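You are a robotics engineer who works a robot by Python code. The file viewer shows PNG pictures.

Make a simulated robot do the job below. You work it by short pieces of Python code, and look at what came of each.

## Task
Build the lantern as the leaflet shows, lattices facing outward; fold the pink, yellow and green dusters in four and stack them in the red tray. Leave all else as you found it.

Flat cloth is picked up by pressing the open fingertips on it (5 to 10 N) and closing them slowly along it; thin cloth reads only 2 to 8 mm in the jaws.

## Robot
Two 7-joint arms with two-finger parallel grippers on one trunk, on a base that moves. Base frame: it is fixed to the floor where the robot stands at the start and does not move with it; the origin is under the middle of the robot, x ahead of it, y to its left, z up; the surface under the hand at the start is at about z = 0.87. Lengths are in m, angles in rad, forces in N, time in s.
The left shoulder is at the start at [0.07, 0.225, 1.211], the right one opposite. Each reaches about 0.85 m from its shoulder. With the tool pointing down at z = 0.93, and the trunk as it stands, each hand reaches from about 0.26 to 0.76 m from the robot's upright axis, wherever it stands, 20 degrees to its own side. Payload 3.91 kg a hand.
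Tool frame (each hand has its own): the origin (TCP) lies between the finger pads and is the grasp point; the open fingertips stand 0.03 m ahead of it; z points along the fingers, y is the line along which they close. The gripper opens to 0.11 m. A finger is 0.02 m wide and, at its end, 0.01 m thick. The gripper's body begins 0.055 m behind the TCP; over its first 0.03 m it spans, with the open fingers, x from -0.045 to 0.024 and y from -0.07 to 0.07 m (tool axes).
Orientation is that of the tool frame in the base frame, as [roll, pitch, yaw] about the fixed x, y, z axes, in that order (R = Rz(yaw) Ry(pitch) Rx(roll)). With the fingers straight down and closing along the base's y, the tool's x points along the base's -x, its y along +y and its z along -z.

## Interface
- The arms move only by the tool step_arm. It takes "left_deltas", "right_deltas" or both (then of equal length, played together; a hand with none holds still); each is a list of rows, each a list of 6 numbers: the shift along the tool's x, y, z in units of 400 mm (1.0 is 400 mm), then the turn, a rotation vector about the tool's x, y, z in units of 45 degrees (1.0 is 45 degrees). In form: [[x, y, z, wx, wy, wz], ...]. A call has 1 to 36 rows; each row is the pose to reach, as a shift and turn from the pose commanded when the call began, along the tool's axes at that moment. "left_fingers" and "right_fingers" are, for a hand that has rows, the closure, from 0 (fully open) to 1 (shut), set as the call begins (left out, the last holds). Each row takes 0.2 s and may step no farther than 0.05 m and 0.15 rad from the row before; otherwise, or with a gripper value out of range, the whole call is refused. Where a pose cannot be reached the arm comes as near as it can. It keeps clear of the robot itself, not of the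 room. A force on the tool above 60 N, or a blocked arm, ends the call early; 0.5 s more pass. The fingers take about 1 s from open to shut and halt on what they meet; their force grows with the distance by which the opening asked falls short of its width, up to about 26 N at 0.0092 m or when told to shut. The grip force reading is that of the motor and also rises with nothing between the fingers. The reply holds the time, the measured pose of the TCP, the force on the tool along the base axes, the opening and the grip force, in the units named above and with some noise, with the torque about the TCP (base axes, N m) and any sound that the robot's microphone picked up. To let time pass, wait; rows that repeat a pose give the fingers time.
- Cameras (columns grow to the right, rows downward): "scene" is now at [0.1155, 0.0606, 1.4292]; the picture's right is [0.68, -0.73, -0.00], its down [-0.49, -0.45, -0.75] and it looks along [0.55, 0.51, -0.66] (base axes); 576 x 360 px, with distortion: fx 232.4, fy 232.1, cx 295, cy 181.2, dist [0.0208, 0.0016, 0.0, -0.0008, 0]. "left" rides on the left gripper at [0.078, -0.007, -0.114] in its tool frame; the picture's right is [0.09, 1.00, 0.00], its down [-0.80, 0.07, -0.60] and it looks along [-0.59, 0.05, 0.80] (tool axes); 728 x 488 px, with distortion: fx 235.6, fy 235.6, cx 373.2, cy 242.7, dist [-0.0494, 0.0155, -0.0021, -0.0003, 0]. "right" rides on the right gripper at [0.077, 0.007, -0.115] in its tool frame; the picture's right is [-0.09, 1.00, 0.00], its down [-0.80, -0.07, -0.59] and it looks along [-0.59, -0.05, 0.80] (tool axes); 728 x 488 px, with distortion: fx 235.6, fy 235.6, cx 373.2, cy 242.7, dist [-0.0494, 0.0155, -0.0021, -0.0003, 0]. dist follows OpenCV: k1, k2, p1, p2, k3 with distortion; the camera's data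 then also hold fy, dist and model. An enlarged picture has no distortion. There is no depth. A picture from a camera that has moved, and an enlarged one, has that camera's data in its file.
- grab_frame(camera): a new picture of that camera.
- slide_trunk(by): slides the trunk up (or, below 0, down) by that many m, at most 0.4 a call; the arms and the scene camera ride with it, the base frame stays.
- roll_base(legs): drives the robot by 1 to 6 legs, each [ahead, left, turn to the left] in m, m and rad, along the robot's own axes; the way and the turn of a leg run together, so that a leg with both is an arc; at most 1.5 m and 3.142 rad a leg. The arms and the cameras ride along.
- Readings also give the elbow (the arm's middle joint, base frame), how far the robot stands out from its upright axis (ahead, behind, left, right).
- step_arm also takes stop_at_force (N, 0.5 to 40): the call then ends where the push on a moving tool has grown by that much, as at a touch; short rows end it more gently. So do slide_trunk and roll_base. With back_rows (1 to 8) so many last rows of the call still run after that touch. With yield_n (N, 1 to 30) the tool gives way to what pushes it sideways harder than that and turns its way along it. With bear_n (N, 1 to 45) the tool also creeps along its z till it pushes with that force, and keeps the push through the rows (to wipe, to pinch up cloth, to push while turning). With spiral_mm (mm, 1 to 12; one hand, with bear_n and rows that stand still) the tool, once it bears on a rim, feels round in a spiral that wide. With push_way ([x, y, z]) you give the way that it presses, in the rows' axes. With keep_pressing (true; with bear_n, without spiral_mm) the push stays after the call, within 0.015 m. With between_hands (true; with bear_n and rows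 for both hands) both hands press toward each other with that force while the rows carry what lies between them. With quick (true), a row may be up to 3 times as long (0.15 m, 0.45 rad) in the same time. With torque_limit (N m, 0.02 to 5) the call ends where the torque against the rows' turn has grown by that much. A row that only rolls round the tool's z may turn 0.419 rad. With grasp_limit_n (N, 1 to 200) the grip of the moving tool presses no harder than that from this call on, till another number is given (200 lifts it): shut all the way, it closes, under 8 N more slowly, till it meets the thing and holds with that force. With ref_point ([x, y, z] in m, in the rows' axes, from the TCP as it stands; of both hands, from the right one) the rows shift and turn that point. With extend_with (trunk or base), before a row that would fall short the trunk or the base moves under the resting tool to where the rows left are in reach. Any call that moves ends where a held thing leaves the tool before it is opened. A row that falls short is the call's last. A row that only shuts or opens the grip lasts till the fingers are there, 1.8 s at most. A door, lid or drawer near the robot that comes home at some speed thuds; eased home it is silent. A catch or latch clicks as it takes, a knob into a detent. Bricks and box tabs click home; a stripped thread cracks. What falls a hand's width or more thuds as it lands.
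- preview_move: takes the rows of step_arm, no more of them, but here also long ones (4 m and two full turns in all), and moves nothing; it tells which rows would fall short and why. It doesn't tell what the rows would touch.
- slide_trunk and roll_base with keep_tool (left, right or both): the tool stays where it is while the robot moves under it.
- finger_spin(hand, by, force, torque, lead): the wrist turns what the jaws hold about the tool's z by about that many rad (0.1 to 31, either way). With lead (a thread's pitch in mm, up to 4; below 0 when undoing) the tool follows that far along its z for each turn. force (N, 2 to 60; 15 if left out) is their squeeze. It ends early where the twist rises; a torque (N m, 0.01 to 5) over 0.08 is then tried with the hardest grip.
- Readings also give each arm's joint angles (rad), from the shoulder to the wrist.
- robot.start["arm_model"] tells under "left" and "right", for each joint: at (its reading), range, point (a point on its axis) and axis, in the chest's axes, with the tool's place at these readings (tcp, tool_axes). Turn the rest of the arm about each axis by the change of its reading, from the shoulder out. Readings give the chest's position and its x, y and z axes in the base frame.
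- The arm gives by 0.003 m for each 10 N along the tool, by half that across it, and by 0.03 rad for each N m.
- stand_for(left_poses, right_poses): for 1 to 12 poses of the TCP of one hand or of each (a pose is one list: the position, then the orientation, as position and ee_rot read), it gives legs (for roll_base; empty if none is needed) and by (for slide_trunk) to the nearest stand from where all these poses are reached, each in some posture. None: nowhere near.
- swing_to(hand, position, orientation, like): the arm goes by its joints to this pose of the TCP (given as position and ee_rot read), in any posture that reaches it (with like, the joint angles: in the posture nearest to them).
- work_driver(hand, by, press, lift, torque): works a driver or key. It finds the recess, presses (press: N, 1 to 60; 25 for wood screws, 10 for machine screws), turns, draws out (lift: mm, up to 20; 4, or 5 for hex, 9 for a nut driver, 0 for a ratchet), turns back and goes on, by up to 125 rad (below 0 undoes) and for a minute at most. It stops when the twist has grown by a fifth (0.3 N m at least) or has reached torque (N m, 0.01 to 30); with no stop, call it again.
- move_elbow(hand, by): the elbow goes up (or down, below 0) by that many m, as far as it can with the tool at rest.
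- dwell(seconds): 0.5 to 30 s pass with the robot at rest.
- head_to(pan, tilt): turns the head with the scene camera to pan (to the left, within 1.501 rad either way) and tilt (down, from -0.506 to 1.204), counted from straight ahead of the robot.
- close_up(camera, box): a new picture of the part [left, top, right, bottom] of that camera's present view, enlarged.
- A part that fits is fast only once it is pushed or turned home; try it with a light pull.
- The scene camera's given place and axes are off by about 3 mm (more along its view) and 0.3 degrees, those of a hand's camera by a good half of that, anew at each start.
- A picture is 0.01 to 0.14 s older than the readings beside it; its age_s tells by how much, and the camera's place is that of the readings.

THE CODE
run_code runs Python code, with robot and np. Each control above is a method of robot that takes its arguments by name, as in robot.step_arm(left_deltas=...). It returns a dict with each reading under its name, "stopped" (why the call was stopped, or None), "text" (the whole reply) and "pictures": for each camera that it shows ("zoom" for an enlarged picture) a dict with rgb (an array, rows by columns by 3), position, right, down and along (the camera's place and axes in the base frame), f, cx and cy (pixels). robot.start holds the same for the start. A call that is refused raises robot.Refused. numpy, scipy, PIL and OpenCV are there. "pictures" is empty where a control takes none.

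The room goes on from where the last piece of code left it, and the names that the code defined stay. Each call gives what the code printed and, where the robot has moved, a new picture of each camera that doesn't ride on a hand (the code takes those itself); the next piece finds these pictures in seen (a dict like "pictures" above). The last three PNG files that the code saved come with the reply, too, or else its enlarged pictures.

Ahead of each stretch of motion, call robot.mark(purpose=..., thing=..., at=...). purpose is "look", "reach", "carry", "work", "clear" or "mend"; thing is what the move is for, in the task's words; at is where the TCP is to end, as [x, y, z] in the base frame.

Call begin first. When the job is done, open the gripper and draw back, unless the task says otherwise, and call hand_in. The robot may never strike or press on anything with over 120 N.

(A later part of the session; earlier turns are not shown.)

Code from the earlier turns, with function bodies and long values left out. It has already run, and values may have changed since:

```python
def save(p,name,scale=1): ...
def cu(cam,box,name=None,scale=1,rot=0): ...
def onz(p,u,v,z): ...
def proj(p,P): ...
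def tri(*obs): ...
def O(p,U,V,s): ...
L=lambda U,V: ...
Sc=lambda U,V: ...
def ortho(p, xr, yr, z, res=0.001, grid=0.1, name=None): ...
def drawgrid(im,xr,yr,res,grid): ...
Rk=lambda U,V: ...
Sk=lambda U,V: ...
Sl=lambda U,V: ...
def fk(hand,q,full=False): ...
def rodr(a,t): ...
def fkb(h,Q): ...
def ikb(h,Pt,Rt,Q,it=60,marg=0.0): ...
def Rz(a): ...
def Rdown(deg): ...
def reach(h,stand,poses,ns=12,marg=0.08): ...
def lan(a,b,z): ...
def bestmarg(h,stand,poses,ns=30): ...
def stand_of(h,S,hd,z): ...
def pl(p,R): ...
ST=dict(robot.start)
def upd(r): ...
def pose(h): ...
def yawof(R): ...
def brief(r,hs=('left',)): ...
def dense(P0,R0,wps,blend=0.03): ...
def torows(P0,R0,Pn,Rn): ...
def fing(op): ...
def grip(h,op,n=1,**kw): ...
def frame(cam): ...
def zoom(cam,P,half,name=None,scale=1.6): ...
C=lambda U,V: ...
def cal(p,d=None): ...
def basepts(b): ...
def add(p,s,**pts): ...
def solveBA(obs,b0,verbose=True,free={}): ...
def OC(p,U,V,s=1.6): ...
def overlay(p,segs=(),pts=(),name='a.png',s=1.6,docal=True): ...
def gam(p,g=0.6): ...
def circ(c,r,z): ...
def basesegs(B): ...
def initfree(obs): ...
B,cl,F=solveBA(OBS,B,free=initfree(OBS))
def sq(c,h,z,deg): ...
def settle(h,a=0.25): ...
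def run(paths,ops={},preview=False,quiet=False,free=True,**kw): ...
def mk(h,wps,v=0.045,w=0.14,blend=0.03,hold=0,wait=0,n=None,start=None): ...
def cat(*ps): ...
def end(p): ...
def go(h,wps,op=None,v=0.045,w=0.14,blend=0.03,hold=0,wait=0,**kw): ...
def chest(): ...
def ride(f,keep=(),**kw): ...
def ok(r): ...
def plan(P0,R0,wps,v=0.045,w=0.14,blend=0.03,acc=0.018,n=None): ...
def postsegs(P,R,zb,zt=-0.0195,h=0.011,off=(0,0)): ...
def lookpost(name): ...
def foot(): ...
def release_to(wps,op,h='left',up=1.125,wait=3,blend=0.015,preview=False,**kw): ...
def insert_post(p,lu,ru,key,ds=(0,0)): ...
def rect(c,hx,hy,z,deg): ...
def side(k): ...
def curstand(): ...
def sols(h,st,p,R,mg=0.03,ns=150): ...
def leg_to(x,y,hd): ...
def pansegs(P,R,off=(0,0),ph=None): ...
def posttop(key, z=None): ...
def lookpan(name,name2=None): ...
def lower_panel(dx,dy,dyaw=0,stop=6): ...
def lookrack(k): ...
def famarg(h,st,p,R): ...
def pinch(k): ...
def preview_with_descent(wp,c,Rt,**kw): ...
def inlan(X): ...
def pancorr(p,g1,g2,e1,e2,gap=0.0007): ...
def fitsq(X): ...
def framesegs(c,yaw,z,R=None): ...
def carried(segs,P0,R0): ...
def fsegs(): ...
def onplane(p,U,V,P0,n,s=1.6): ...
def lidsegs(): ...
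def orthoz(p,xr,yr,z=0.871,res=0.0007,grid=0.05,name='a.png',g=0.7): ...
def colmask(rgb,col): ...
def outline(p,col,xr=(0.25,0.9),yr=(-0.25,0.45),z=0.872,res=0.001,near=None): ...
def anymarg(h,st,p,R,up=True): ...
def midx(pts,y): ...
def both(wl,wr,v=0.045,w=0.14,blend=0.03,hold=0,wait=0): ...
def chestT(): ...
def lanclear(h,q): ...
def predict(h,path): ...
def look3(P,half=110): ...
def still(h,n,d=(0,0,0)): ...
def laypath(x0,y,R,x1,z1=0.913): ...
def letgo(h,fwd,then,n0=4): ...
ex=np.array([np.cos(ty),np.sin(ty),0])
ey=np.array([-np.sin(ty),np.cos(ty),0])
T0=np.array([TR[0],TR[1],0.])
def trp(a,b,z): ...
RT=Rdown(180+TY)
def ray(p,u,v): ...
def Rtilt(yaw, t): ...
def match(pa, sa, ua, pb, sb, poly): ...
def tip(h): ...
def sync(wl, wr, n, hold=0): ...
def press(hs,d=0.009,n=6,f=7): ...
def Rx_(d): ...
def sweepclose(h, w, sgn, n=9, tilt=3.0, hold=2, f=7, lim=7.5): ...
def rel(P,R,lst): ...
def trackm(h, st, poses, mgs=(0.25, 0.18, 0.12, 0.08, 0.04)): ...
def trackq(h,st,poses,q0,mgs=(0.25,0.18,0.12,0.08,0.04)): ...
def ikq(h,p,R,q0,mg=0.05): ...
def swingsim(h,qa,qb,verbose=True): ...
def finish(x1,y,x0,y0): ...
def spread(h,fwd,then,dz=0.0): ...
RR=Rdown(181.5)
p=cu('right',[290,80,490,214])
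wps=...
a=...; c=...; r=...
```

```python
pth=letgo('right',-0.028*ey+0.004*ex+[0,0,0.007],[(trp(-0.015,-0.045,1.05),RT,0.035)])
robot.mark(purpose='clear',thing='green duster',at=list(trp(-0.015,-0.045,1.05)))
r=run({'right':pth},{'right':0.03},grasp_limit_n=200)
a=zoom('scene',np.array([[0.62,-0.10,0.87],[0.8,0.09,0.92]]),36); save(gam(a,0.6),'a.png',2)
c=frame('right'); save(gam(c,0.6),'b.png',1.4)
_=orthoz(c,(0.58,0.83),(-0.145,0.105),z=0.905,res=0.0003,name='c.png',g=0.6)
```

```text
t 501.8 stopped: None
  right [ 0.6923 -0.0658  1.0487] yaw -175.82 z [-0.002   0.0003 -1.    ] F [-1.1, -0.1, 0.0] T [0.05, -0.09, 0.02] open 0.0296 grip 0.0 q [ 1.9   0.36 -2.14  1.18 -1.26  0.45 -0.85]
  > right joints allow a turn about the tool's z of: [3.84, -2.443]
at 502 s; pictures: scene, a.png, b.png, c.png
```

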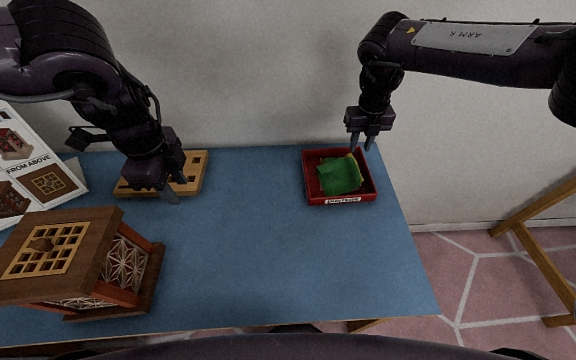

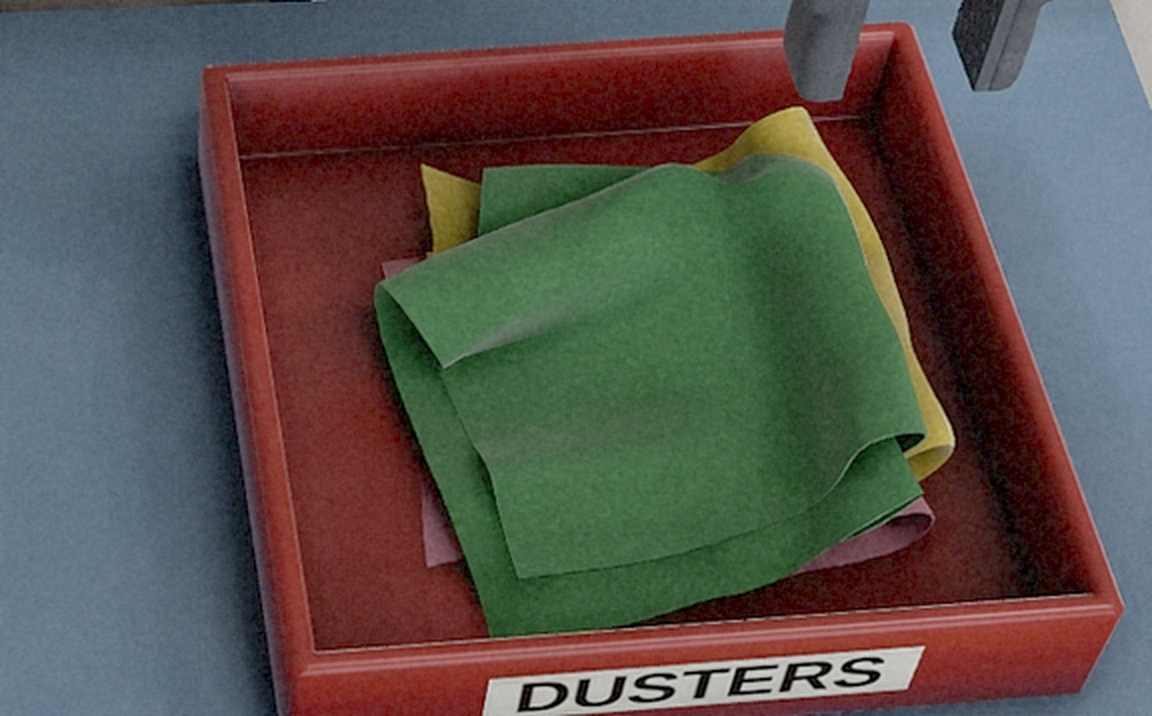

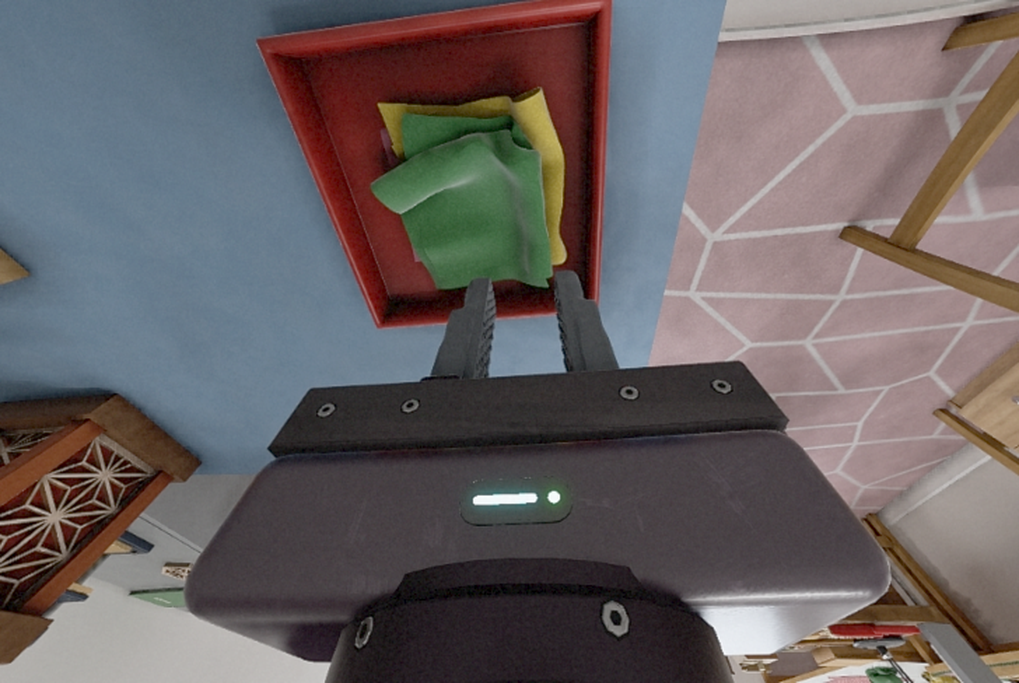

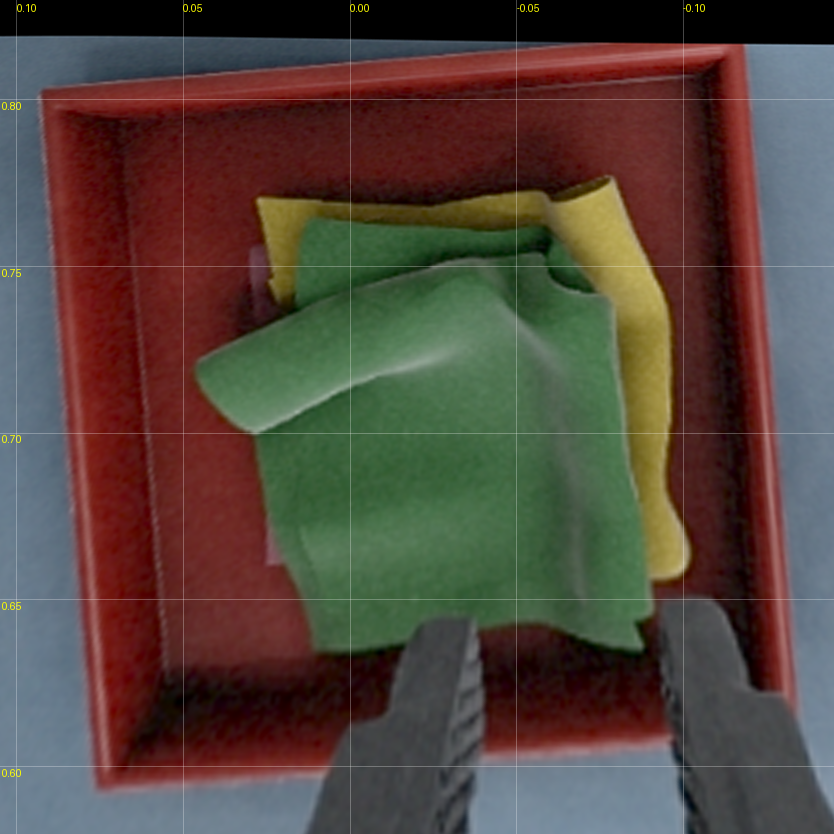

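```python
for s_,c_ in [((376,290),(371,186)),((445,367),(400,213)),((485,169),(405,114)),((422,164),(378,103)),((800,107),(541,88)),((922,440),(552,272)),((670,165),(480,134)),((517,577),(428,277))]:
    X,e=tri(OC(a,*s_,2),OC(c,*c_,1.4)); print(s_,X.round(3),round(e[0],4))
for s_,c_ in [((203,67),(257,38)),((277,672),(379,328)),((1123,603),(602,313))]:
    X,e=tri(OC(a,*s_,2),OC(c,*c_,1.4)); print('tray',X.round(3),round(e[0],4),np.round([(X-T0)@ex,(X-T0)@ey],3))
p=zoom('scene',np.array([[0.30,0.46,0.87],[0.46,0.63,1.11],[0.3,0.63,1.11],[0.46,0.46,0.87]]),60)
sq_=lambda z,hf:np.array([np.r_[B[:2]+Rz(B[2])[:2,:2]@np.array(v)*hf,z] for v in [(-1,-1),(-1,1),(1,1),(1,-1),(-1,-1)]])
overlay(gam(p,0.7),segs=[sq_(1.091,0.08),sq_(0.871,0.08)],name='b.png',s=2)
p=cu('right',[230,30,470,230]); save(gam(p,0.55),'c.png',1.4)
```

```text
(376, 290) [0.72  0.047 0.903] 0.0004
(445, 367) [0.698 0.031 0.898] 0.0008
(485, 169) [0.765 0.013 0.902] 0.0011
(422, 164) [0.771 0.03  0.898] 0.0005
(800, 107) [ 0.777 -0.077  0.914] 0.0017
(922, 440) [ 0.656 -0.088  0.918] 0.0013
(670, 165) [ 0.753 -0.037  0.915] 0.002
(517, 577) [0.637 0.018 0.888] 0.0036
tray [0.804 0.092 0.904] 0.0002 [0.108 0.105]
tray [0.594 0.077 0.905] 0.0031 [-0.102  0.105]
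tray [ 0.612 -0.134  0.91 ] 0.0033 [-0.1   -0.107]
at 502 s; pictures: b.png, c.png
```

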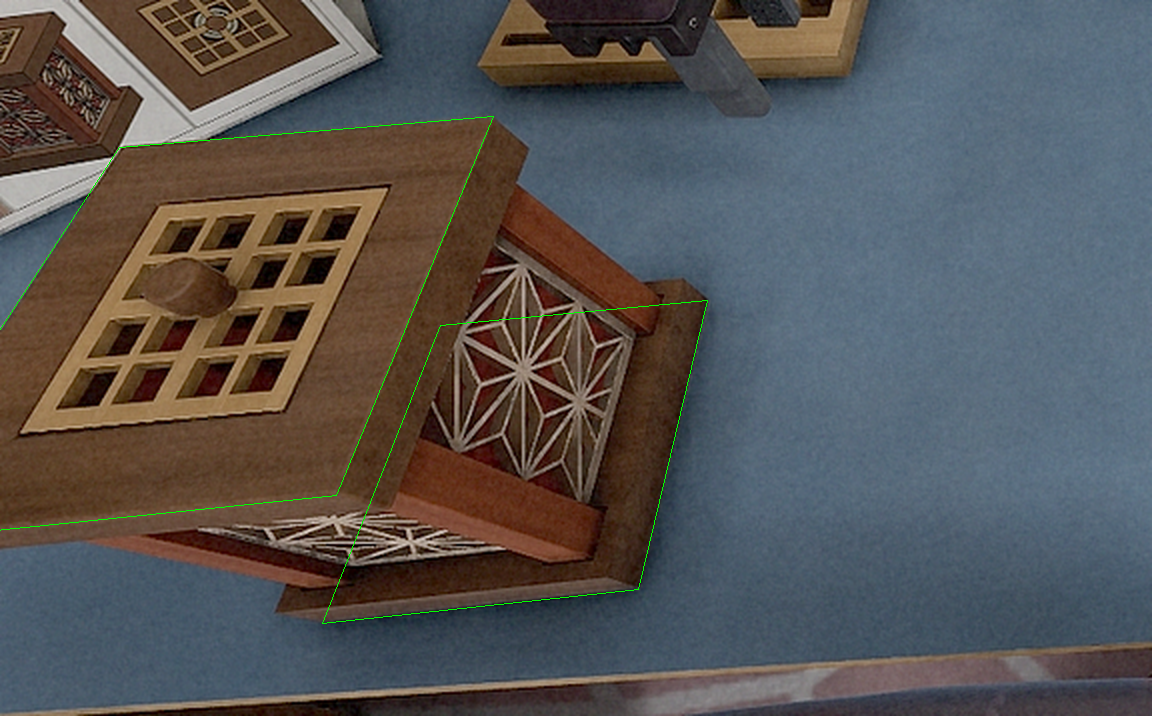

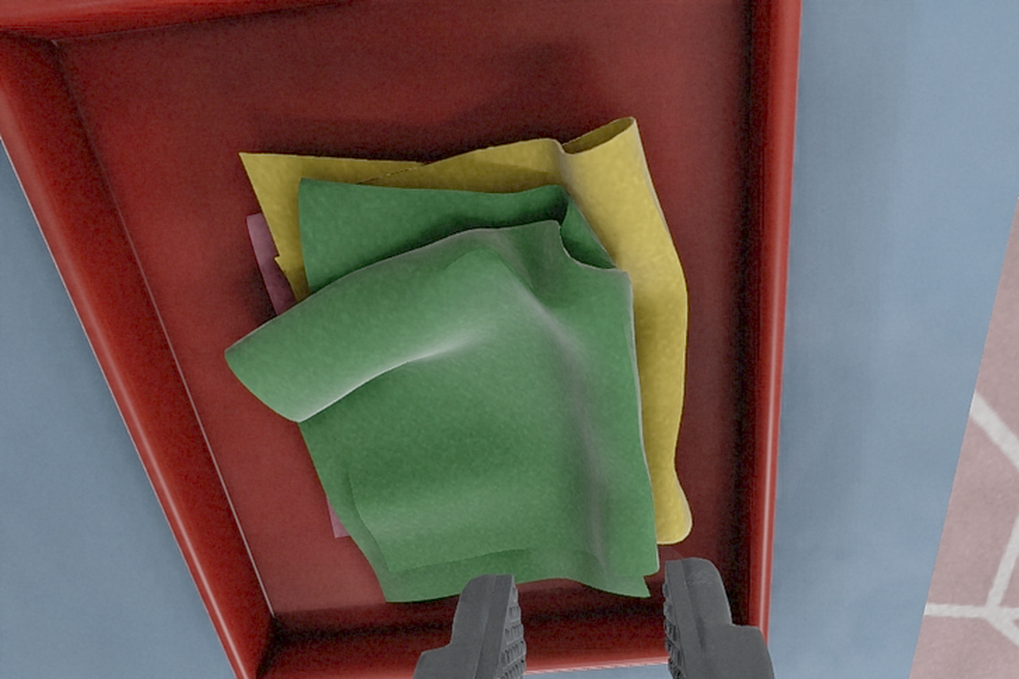

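```python
RG=Rdown(112)
wps=[((0.706,0.01,1.0),Rdown(130)),((0.712,0.029,0.958),RG,0.02)]
r=go('right',wps,preview=True)
if ok(r):
    robot.mark(purpose='mend',thing='green duster',at=[0.713,0.029,0.926])
    r=go('right',wps,op=0.042)
    a=zoom('scene',np.array([[0.66,-0.02,0.89],[0.77,0.06,0.92]]),24); save(gam(a,0.55),'a.png',2)
    c=cu('right',[250,100,500,268]); c['cam']='right'; save(gam(c,0.55),'c.png',1.4)
```

```text
14 rows: every row is in reach
t 505.7 stopped: None
  right [0.7124 0.0283 0.9572] yaw 112.22 z [-0.0003 -0.0034 -1.    ] F [-0.5, 0.4, -0.1] T [-0.03, -0.12, 0.08] open 0.0418 grip 0.0 q [ 1.59  0.06 -2.    0.75 -1.28  0.31  0.35]
  > right joints allow a turn about the tool's z of: [2.793, -3.84]
at 506 s; pictures: scene, a.png, c.png
```

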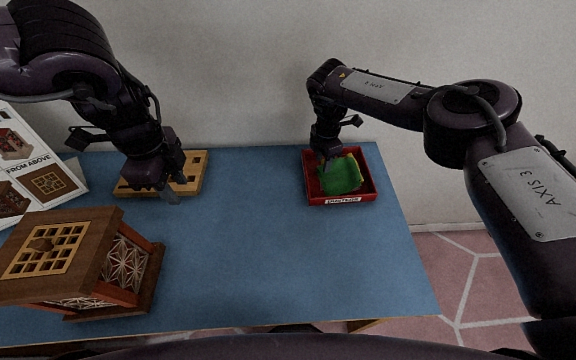

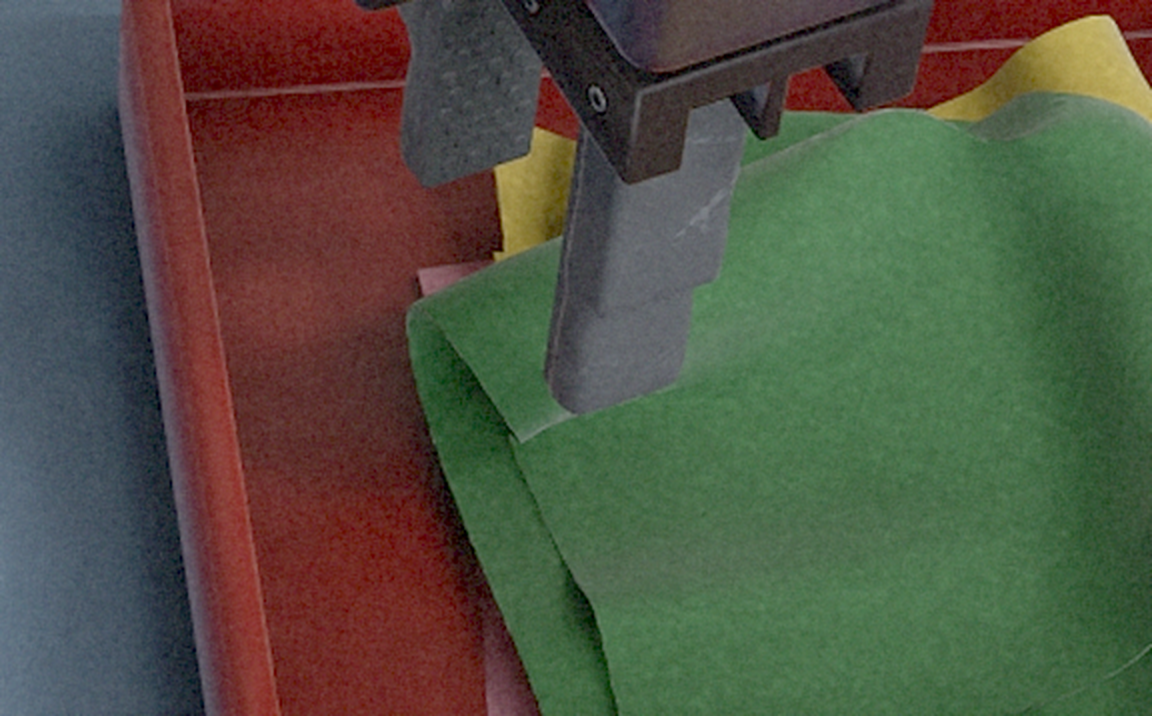

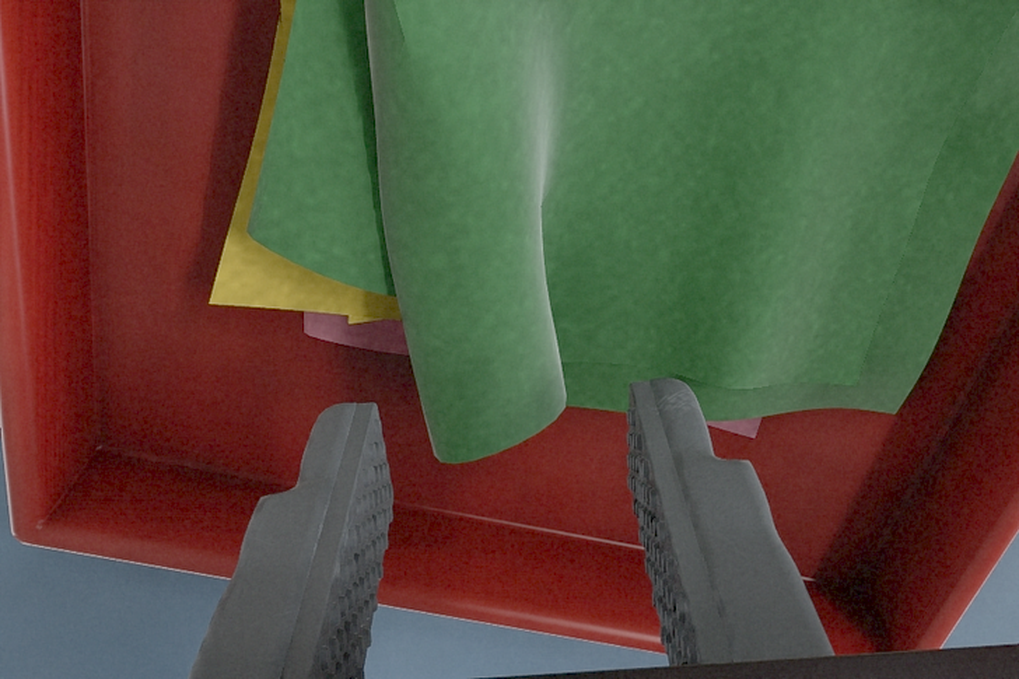

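```python
for nm,s_,c_ in [('tube near',(521,441),(566,402)),('tube far',(412,312),(440,460)),('tube top',(445,335),(490,453)),('pink',(418,269),(304,333)),('yellow2',(494,253),(349,323))]:
    X,e=tri(OC(a,*s_,2),OC(c,*c_,1.4)); print(nm,X.round(4),round(e[0],4))
for ua in [(520,465),(550,530),(590,600)]: print('top layer edge',match(a,2,ua,c,1.4,[(560,362),(620,366),(690,383),(760,388),(858,385)])[:2])
for ua in [(440,460),(470,530),(500,620)]: print('inner edge',match(a,2,ua,c,1.4,[(566,405),(630,412),(720,420),(820,410),(897,412)])[:2])
```

```text
tube near [0.6972 0.0304 0.8981] 0.0004
tube far [0.7192 0.0473 0.9051] 0.0003
tube top [0.7107 0.042  0.9083] 0.0006
pink [0.7535 0.0418 0.876 ] 0.0001
yellow2 [0.7438 0.0304 0.8911] 0.0001
top layer edge (array([0.6998, 0.0281, 0.8872]), 0.0010850541336313597)
top layer edge (array([0.6878, 0.0249, 0.886 ]), 6.1598398453741636e-06)
top layer edge (array([0.6686, 0.0206, 0.8922]), 5.6733232921708194e-05)
inner edge (array([0.697 , 0.0392, 0.8895]), 0.004208723419953824)
inner edge (array([0.6905, 0.0376, 0.8826]), 5.247039035209546e-05)
inner edge (array([0.6721, 0.0341, 0.8824]), 3.4857346658533796e-05)
at 506 s; pictures: none, as the robot has not moved
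```

```python
r=go('right',[((0.7115,0.031,0.9245),RG,0.012)],hold=1)
r=grip('right',0.0,n=2,grasp_limit_n=10)
c=cu('right',[250,100,500,268]); save(gam(c,0.55),'b.png',1.4)
print(ST['right_opening'])
if ST['right_opening']<0.015:
    robot.mark(purpose='mend',thing='green duster',at=[0.746,0.033,0.934])
    r=go('right',[((0.722,0.033,0.932),Rdown(108),0.01),((0.746,0.033,0.934),Rdown(97),0.01)],blend=0.008,hold=1)
a=zoom('scene',np.array([[0.62,-0.10,0.87],[0.8,0.09,0.92]]),36); save(gam(a,0.6),'a.png',2)
c=frame('right'); save(gam(c,0.55),'c.png',1.4)
```

```text
t 506.8 stopped: None
  right [0.7117 0.0312 0.9238] yaw 112.28 z [-0.0022 -0.0041 -1.    ] F [0.2, -0.9, 0.5] T [0.01, 0.13, 0.09] open 0.0418 grip 0.0 q [ 1.52  0.02 -2.02  0.68 -1.23  0.31  0.33]
  > right joints allow a turn about the tool's z of: [2.967, -3.665]
t 509.4 stopped: None
  right [0.712  0.0313 0.9236] yaw 111.82 z [-0.0018 -0.005  -1.    ] F [-2.9, -1.2, 0.4] T [0.13, -0.33, -0.04] open 0.011 grip 8.4 q [ 1.52  0.01 -2.02  0.67 -1.24  0.3   0.34]
  > right joints allow a turn about the tool's z of: [2.967, -3.665]
0.011
t 512.3 stopped: None
  right [0.7458 0.0323 0.9331] yaw 96.98 z [ 0.0021 -0.0038 -1.    ] F [1.5, -2.0, -0.2] T [0.18, 0.4, -0.03] open 0.011 grip 8.0 q [ 1.48 -0.22 -2.47  0.3  -1.11  0.78  0.63]
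  > right joints allow a turn about the tool's z of: [2.443, -3.84]
at 512 s; pictures: scene, b.png, a.png, c.png
```

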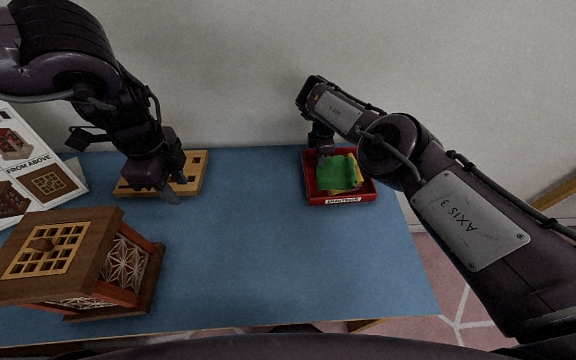

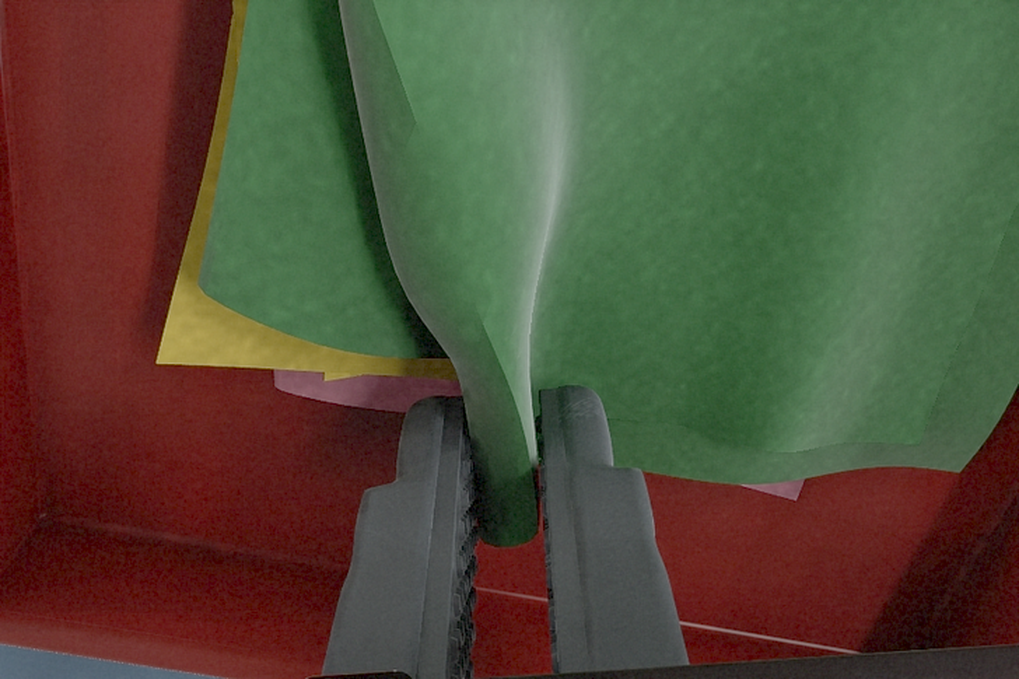

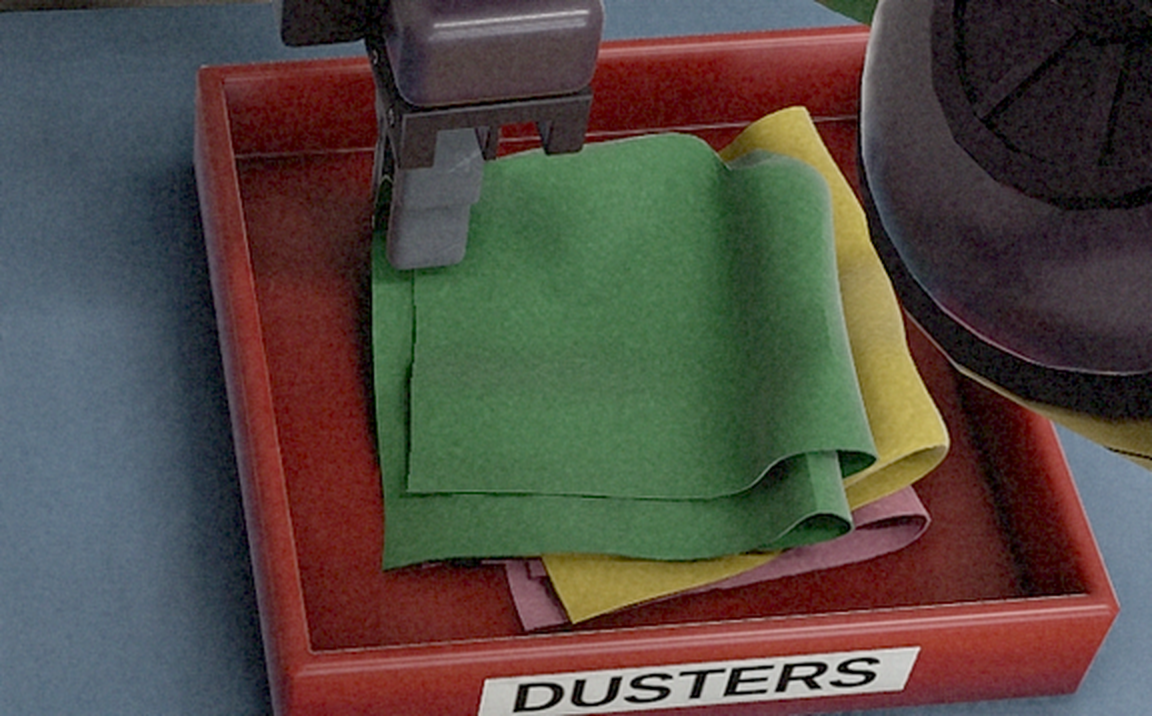

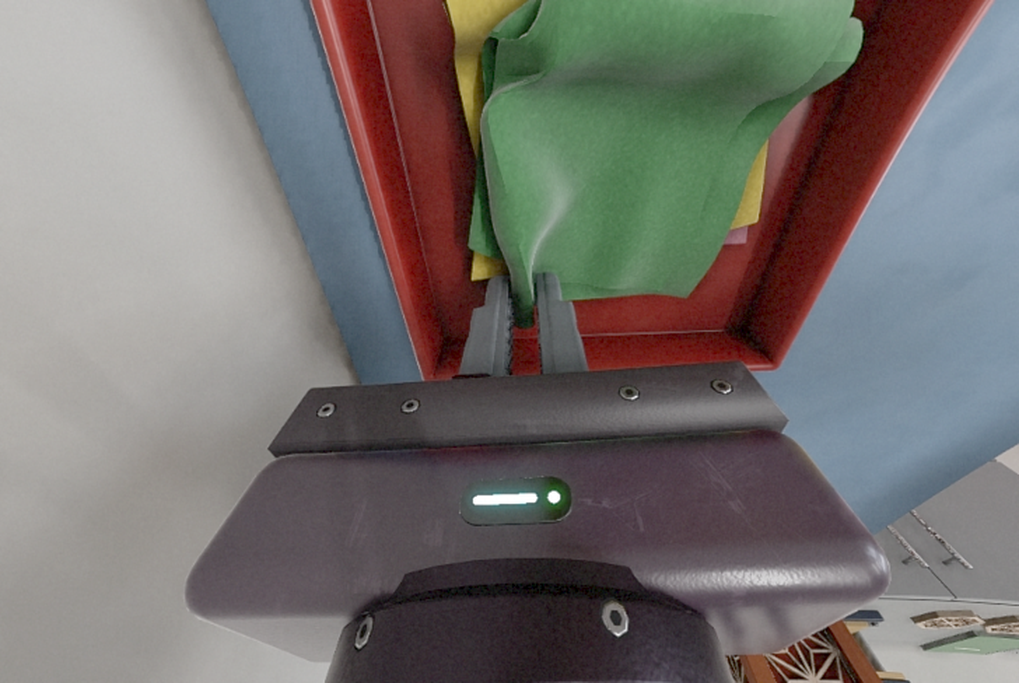

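```python
pth=letgo('right',(0.005,0,0.001),[((0.70,0.0,1.03),Rdown(97),0.035),((0.57,-0.10,1.12),Rdown(97),0.04)])
r=run({'right':pth},preview=True)
if ok(r):
    robot.mark(purpose='clear',thing='green duster',at=[0.57,-0.10,1.12])
    r=run({'right':pth},{'right':0.04},grasp_limit_n=200)
a=zoom('scene',np.array([[0.62,-0.10,0.87],[0.8,0.09,0.92]]),36); save(gam(a,0.6),'a.png',2)
c=zoom('right',np.array([[0.62,-0.10,0.89],[0.8,0.08,0.9]]),70); save(gam(c,0.6),'c.png',1.4)
```

```text
15 rows: every row is in reach
t 517.2 stopped: None
  right [ 0.5691 -0.0996  1.1194] yaw 96.58 z [-0.0006  0.0019 -1.    ] F [-1.9, -0.3, 0.2] T [-0.08, -0.22, 0.04] open 0.04 grip 0.0 q [ 2.25  0.72 -2.18  1.84 -1.31  0.44  0.9 ]
  > right joints allow a turn about the tool's z of: [2.094, -4.014]
at 517 s; pictures: scene, a.png, c.png
```

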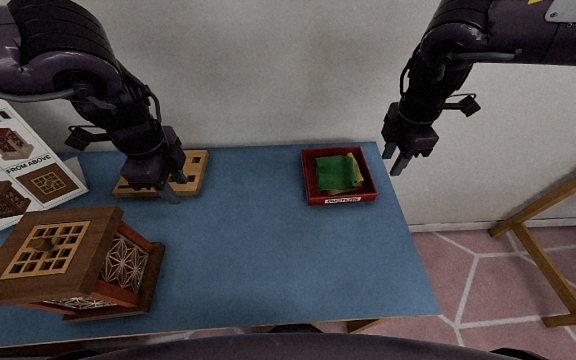

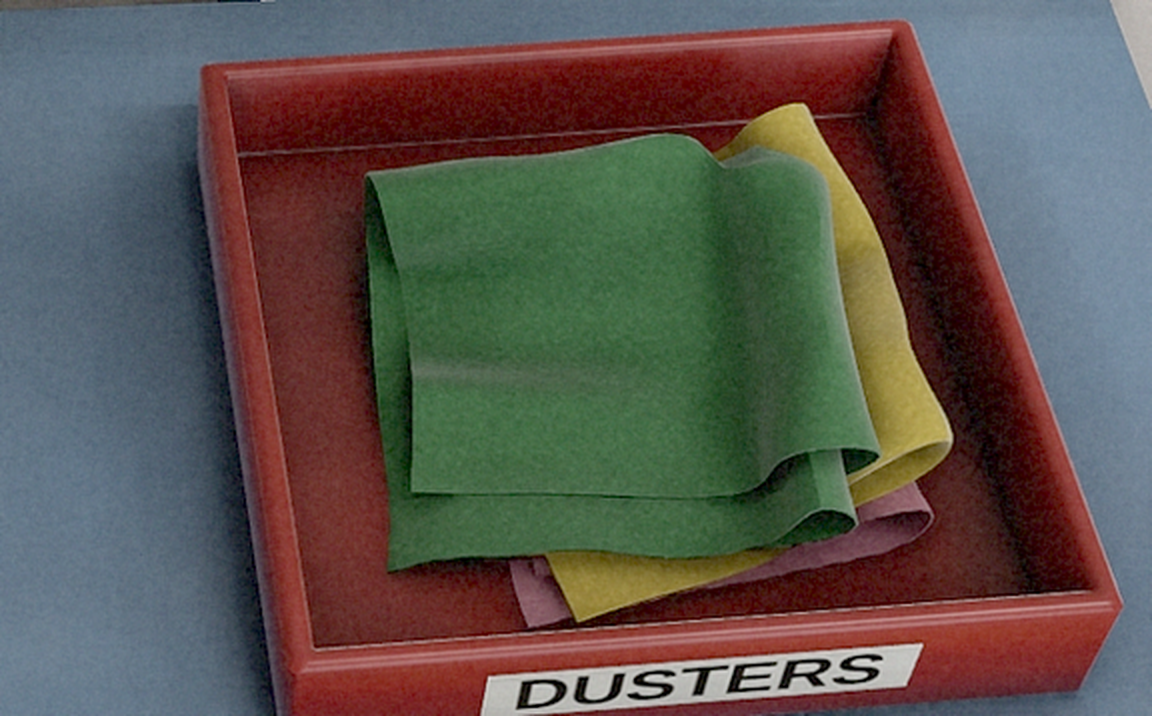

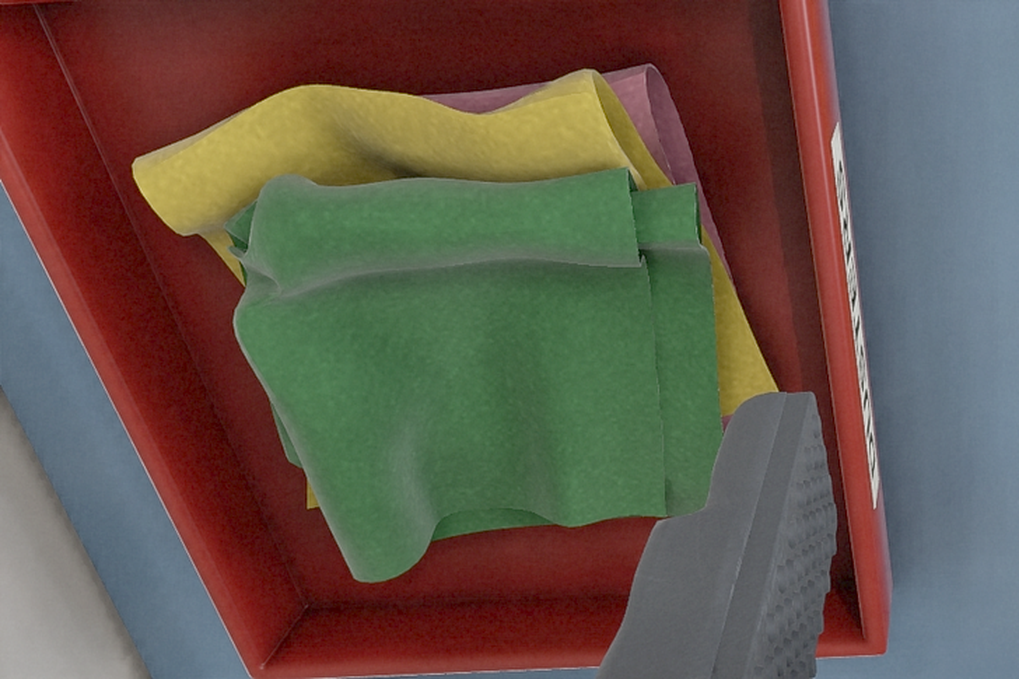

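```python
p=cu('scene',[0,100,260,340]); save(gam(p,0.7),'a.png',2)
for s_,c_ in [((370,175),(372,581)),((412,491),(665,516)),((878,455),(628,168)),((856,520),(696,185)),((680,135),(238,315))]:
    X,e=tri(OC(a,*s_,2),OC(c,*c_,1.4)); print(X.round(3),round(e[0],4))
print(ST['left_opening'],ST['right_opening'],lanclear('left',ST['left_joint angles']).round(3))
```

```text
[0.75  0.047 0.914] 0.0006
[0.666 0.04  0.884] 0.0003
[ 0.656 -0.078  0.91 ] 0.0002
[ 0.642 -0.071  0.902] 0.0003
[ 0.762 -0.039  0.918] 0.0003
0.0403 0.04 [0.209 0.25  0.195 0.128 0.122 0.132 0.083]
at 517 s; pictures: a.png
```

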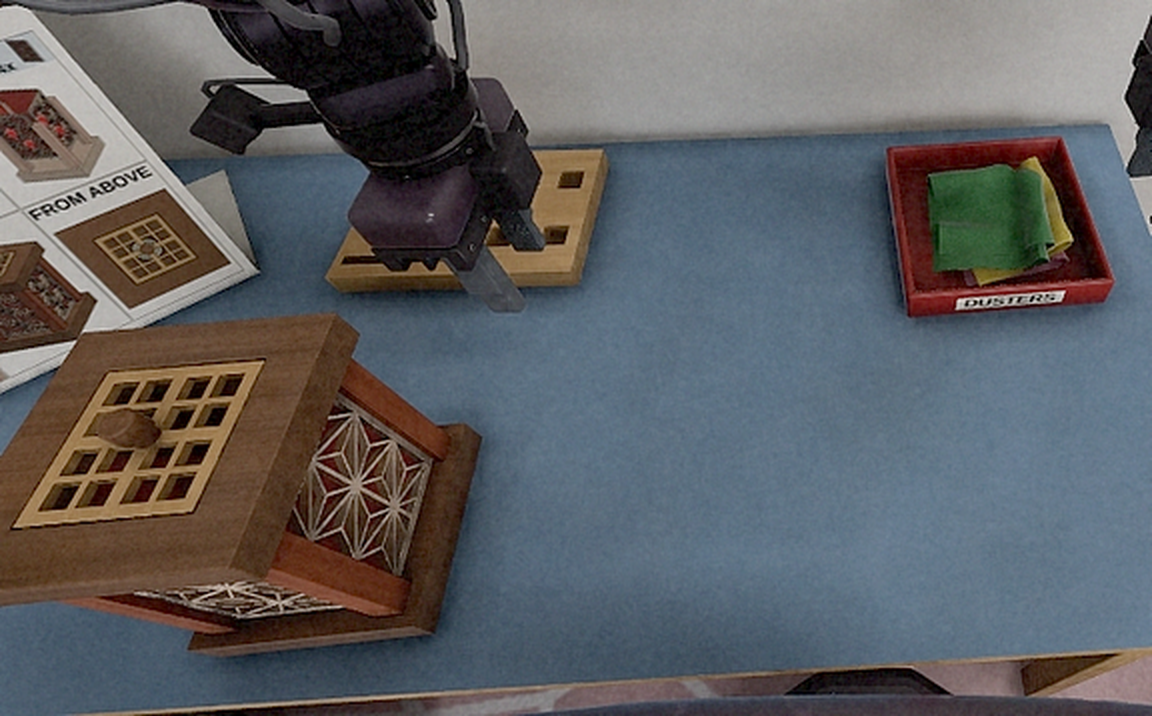

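Request:
hand_in()

```text
Handed in.
```

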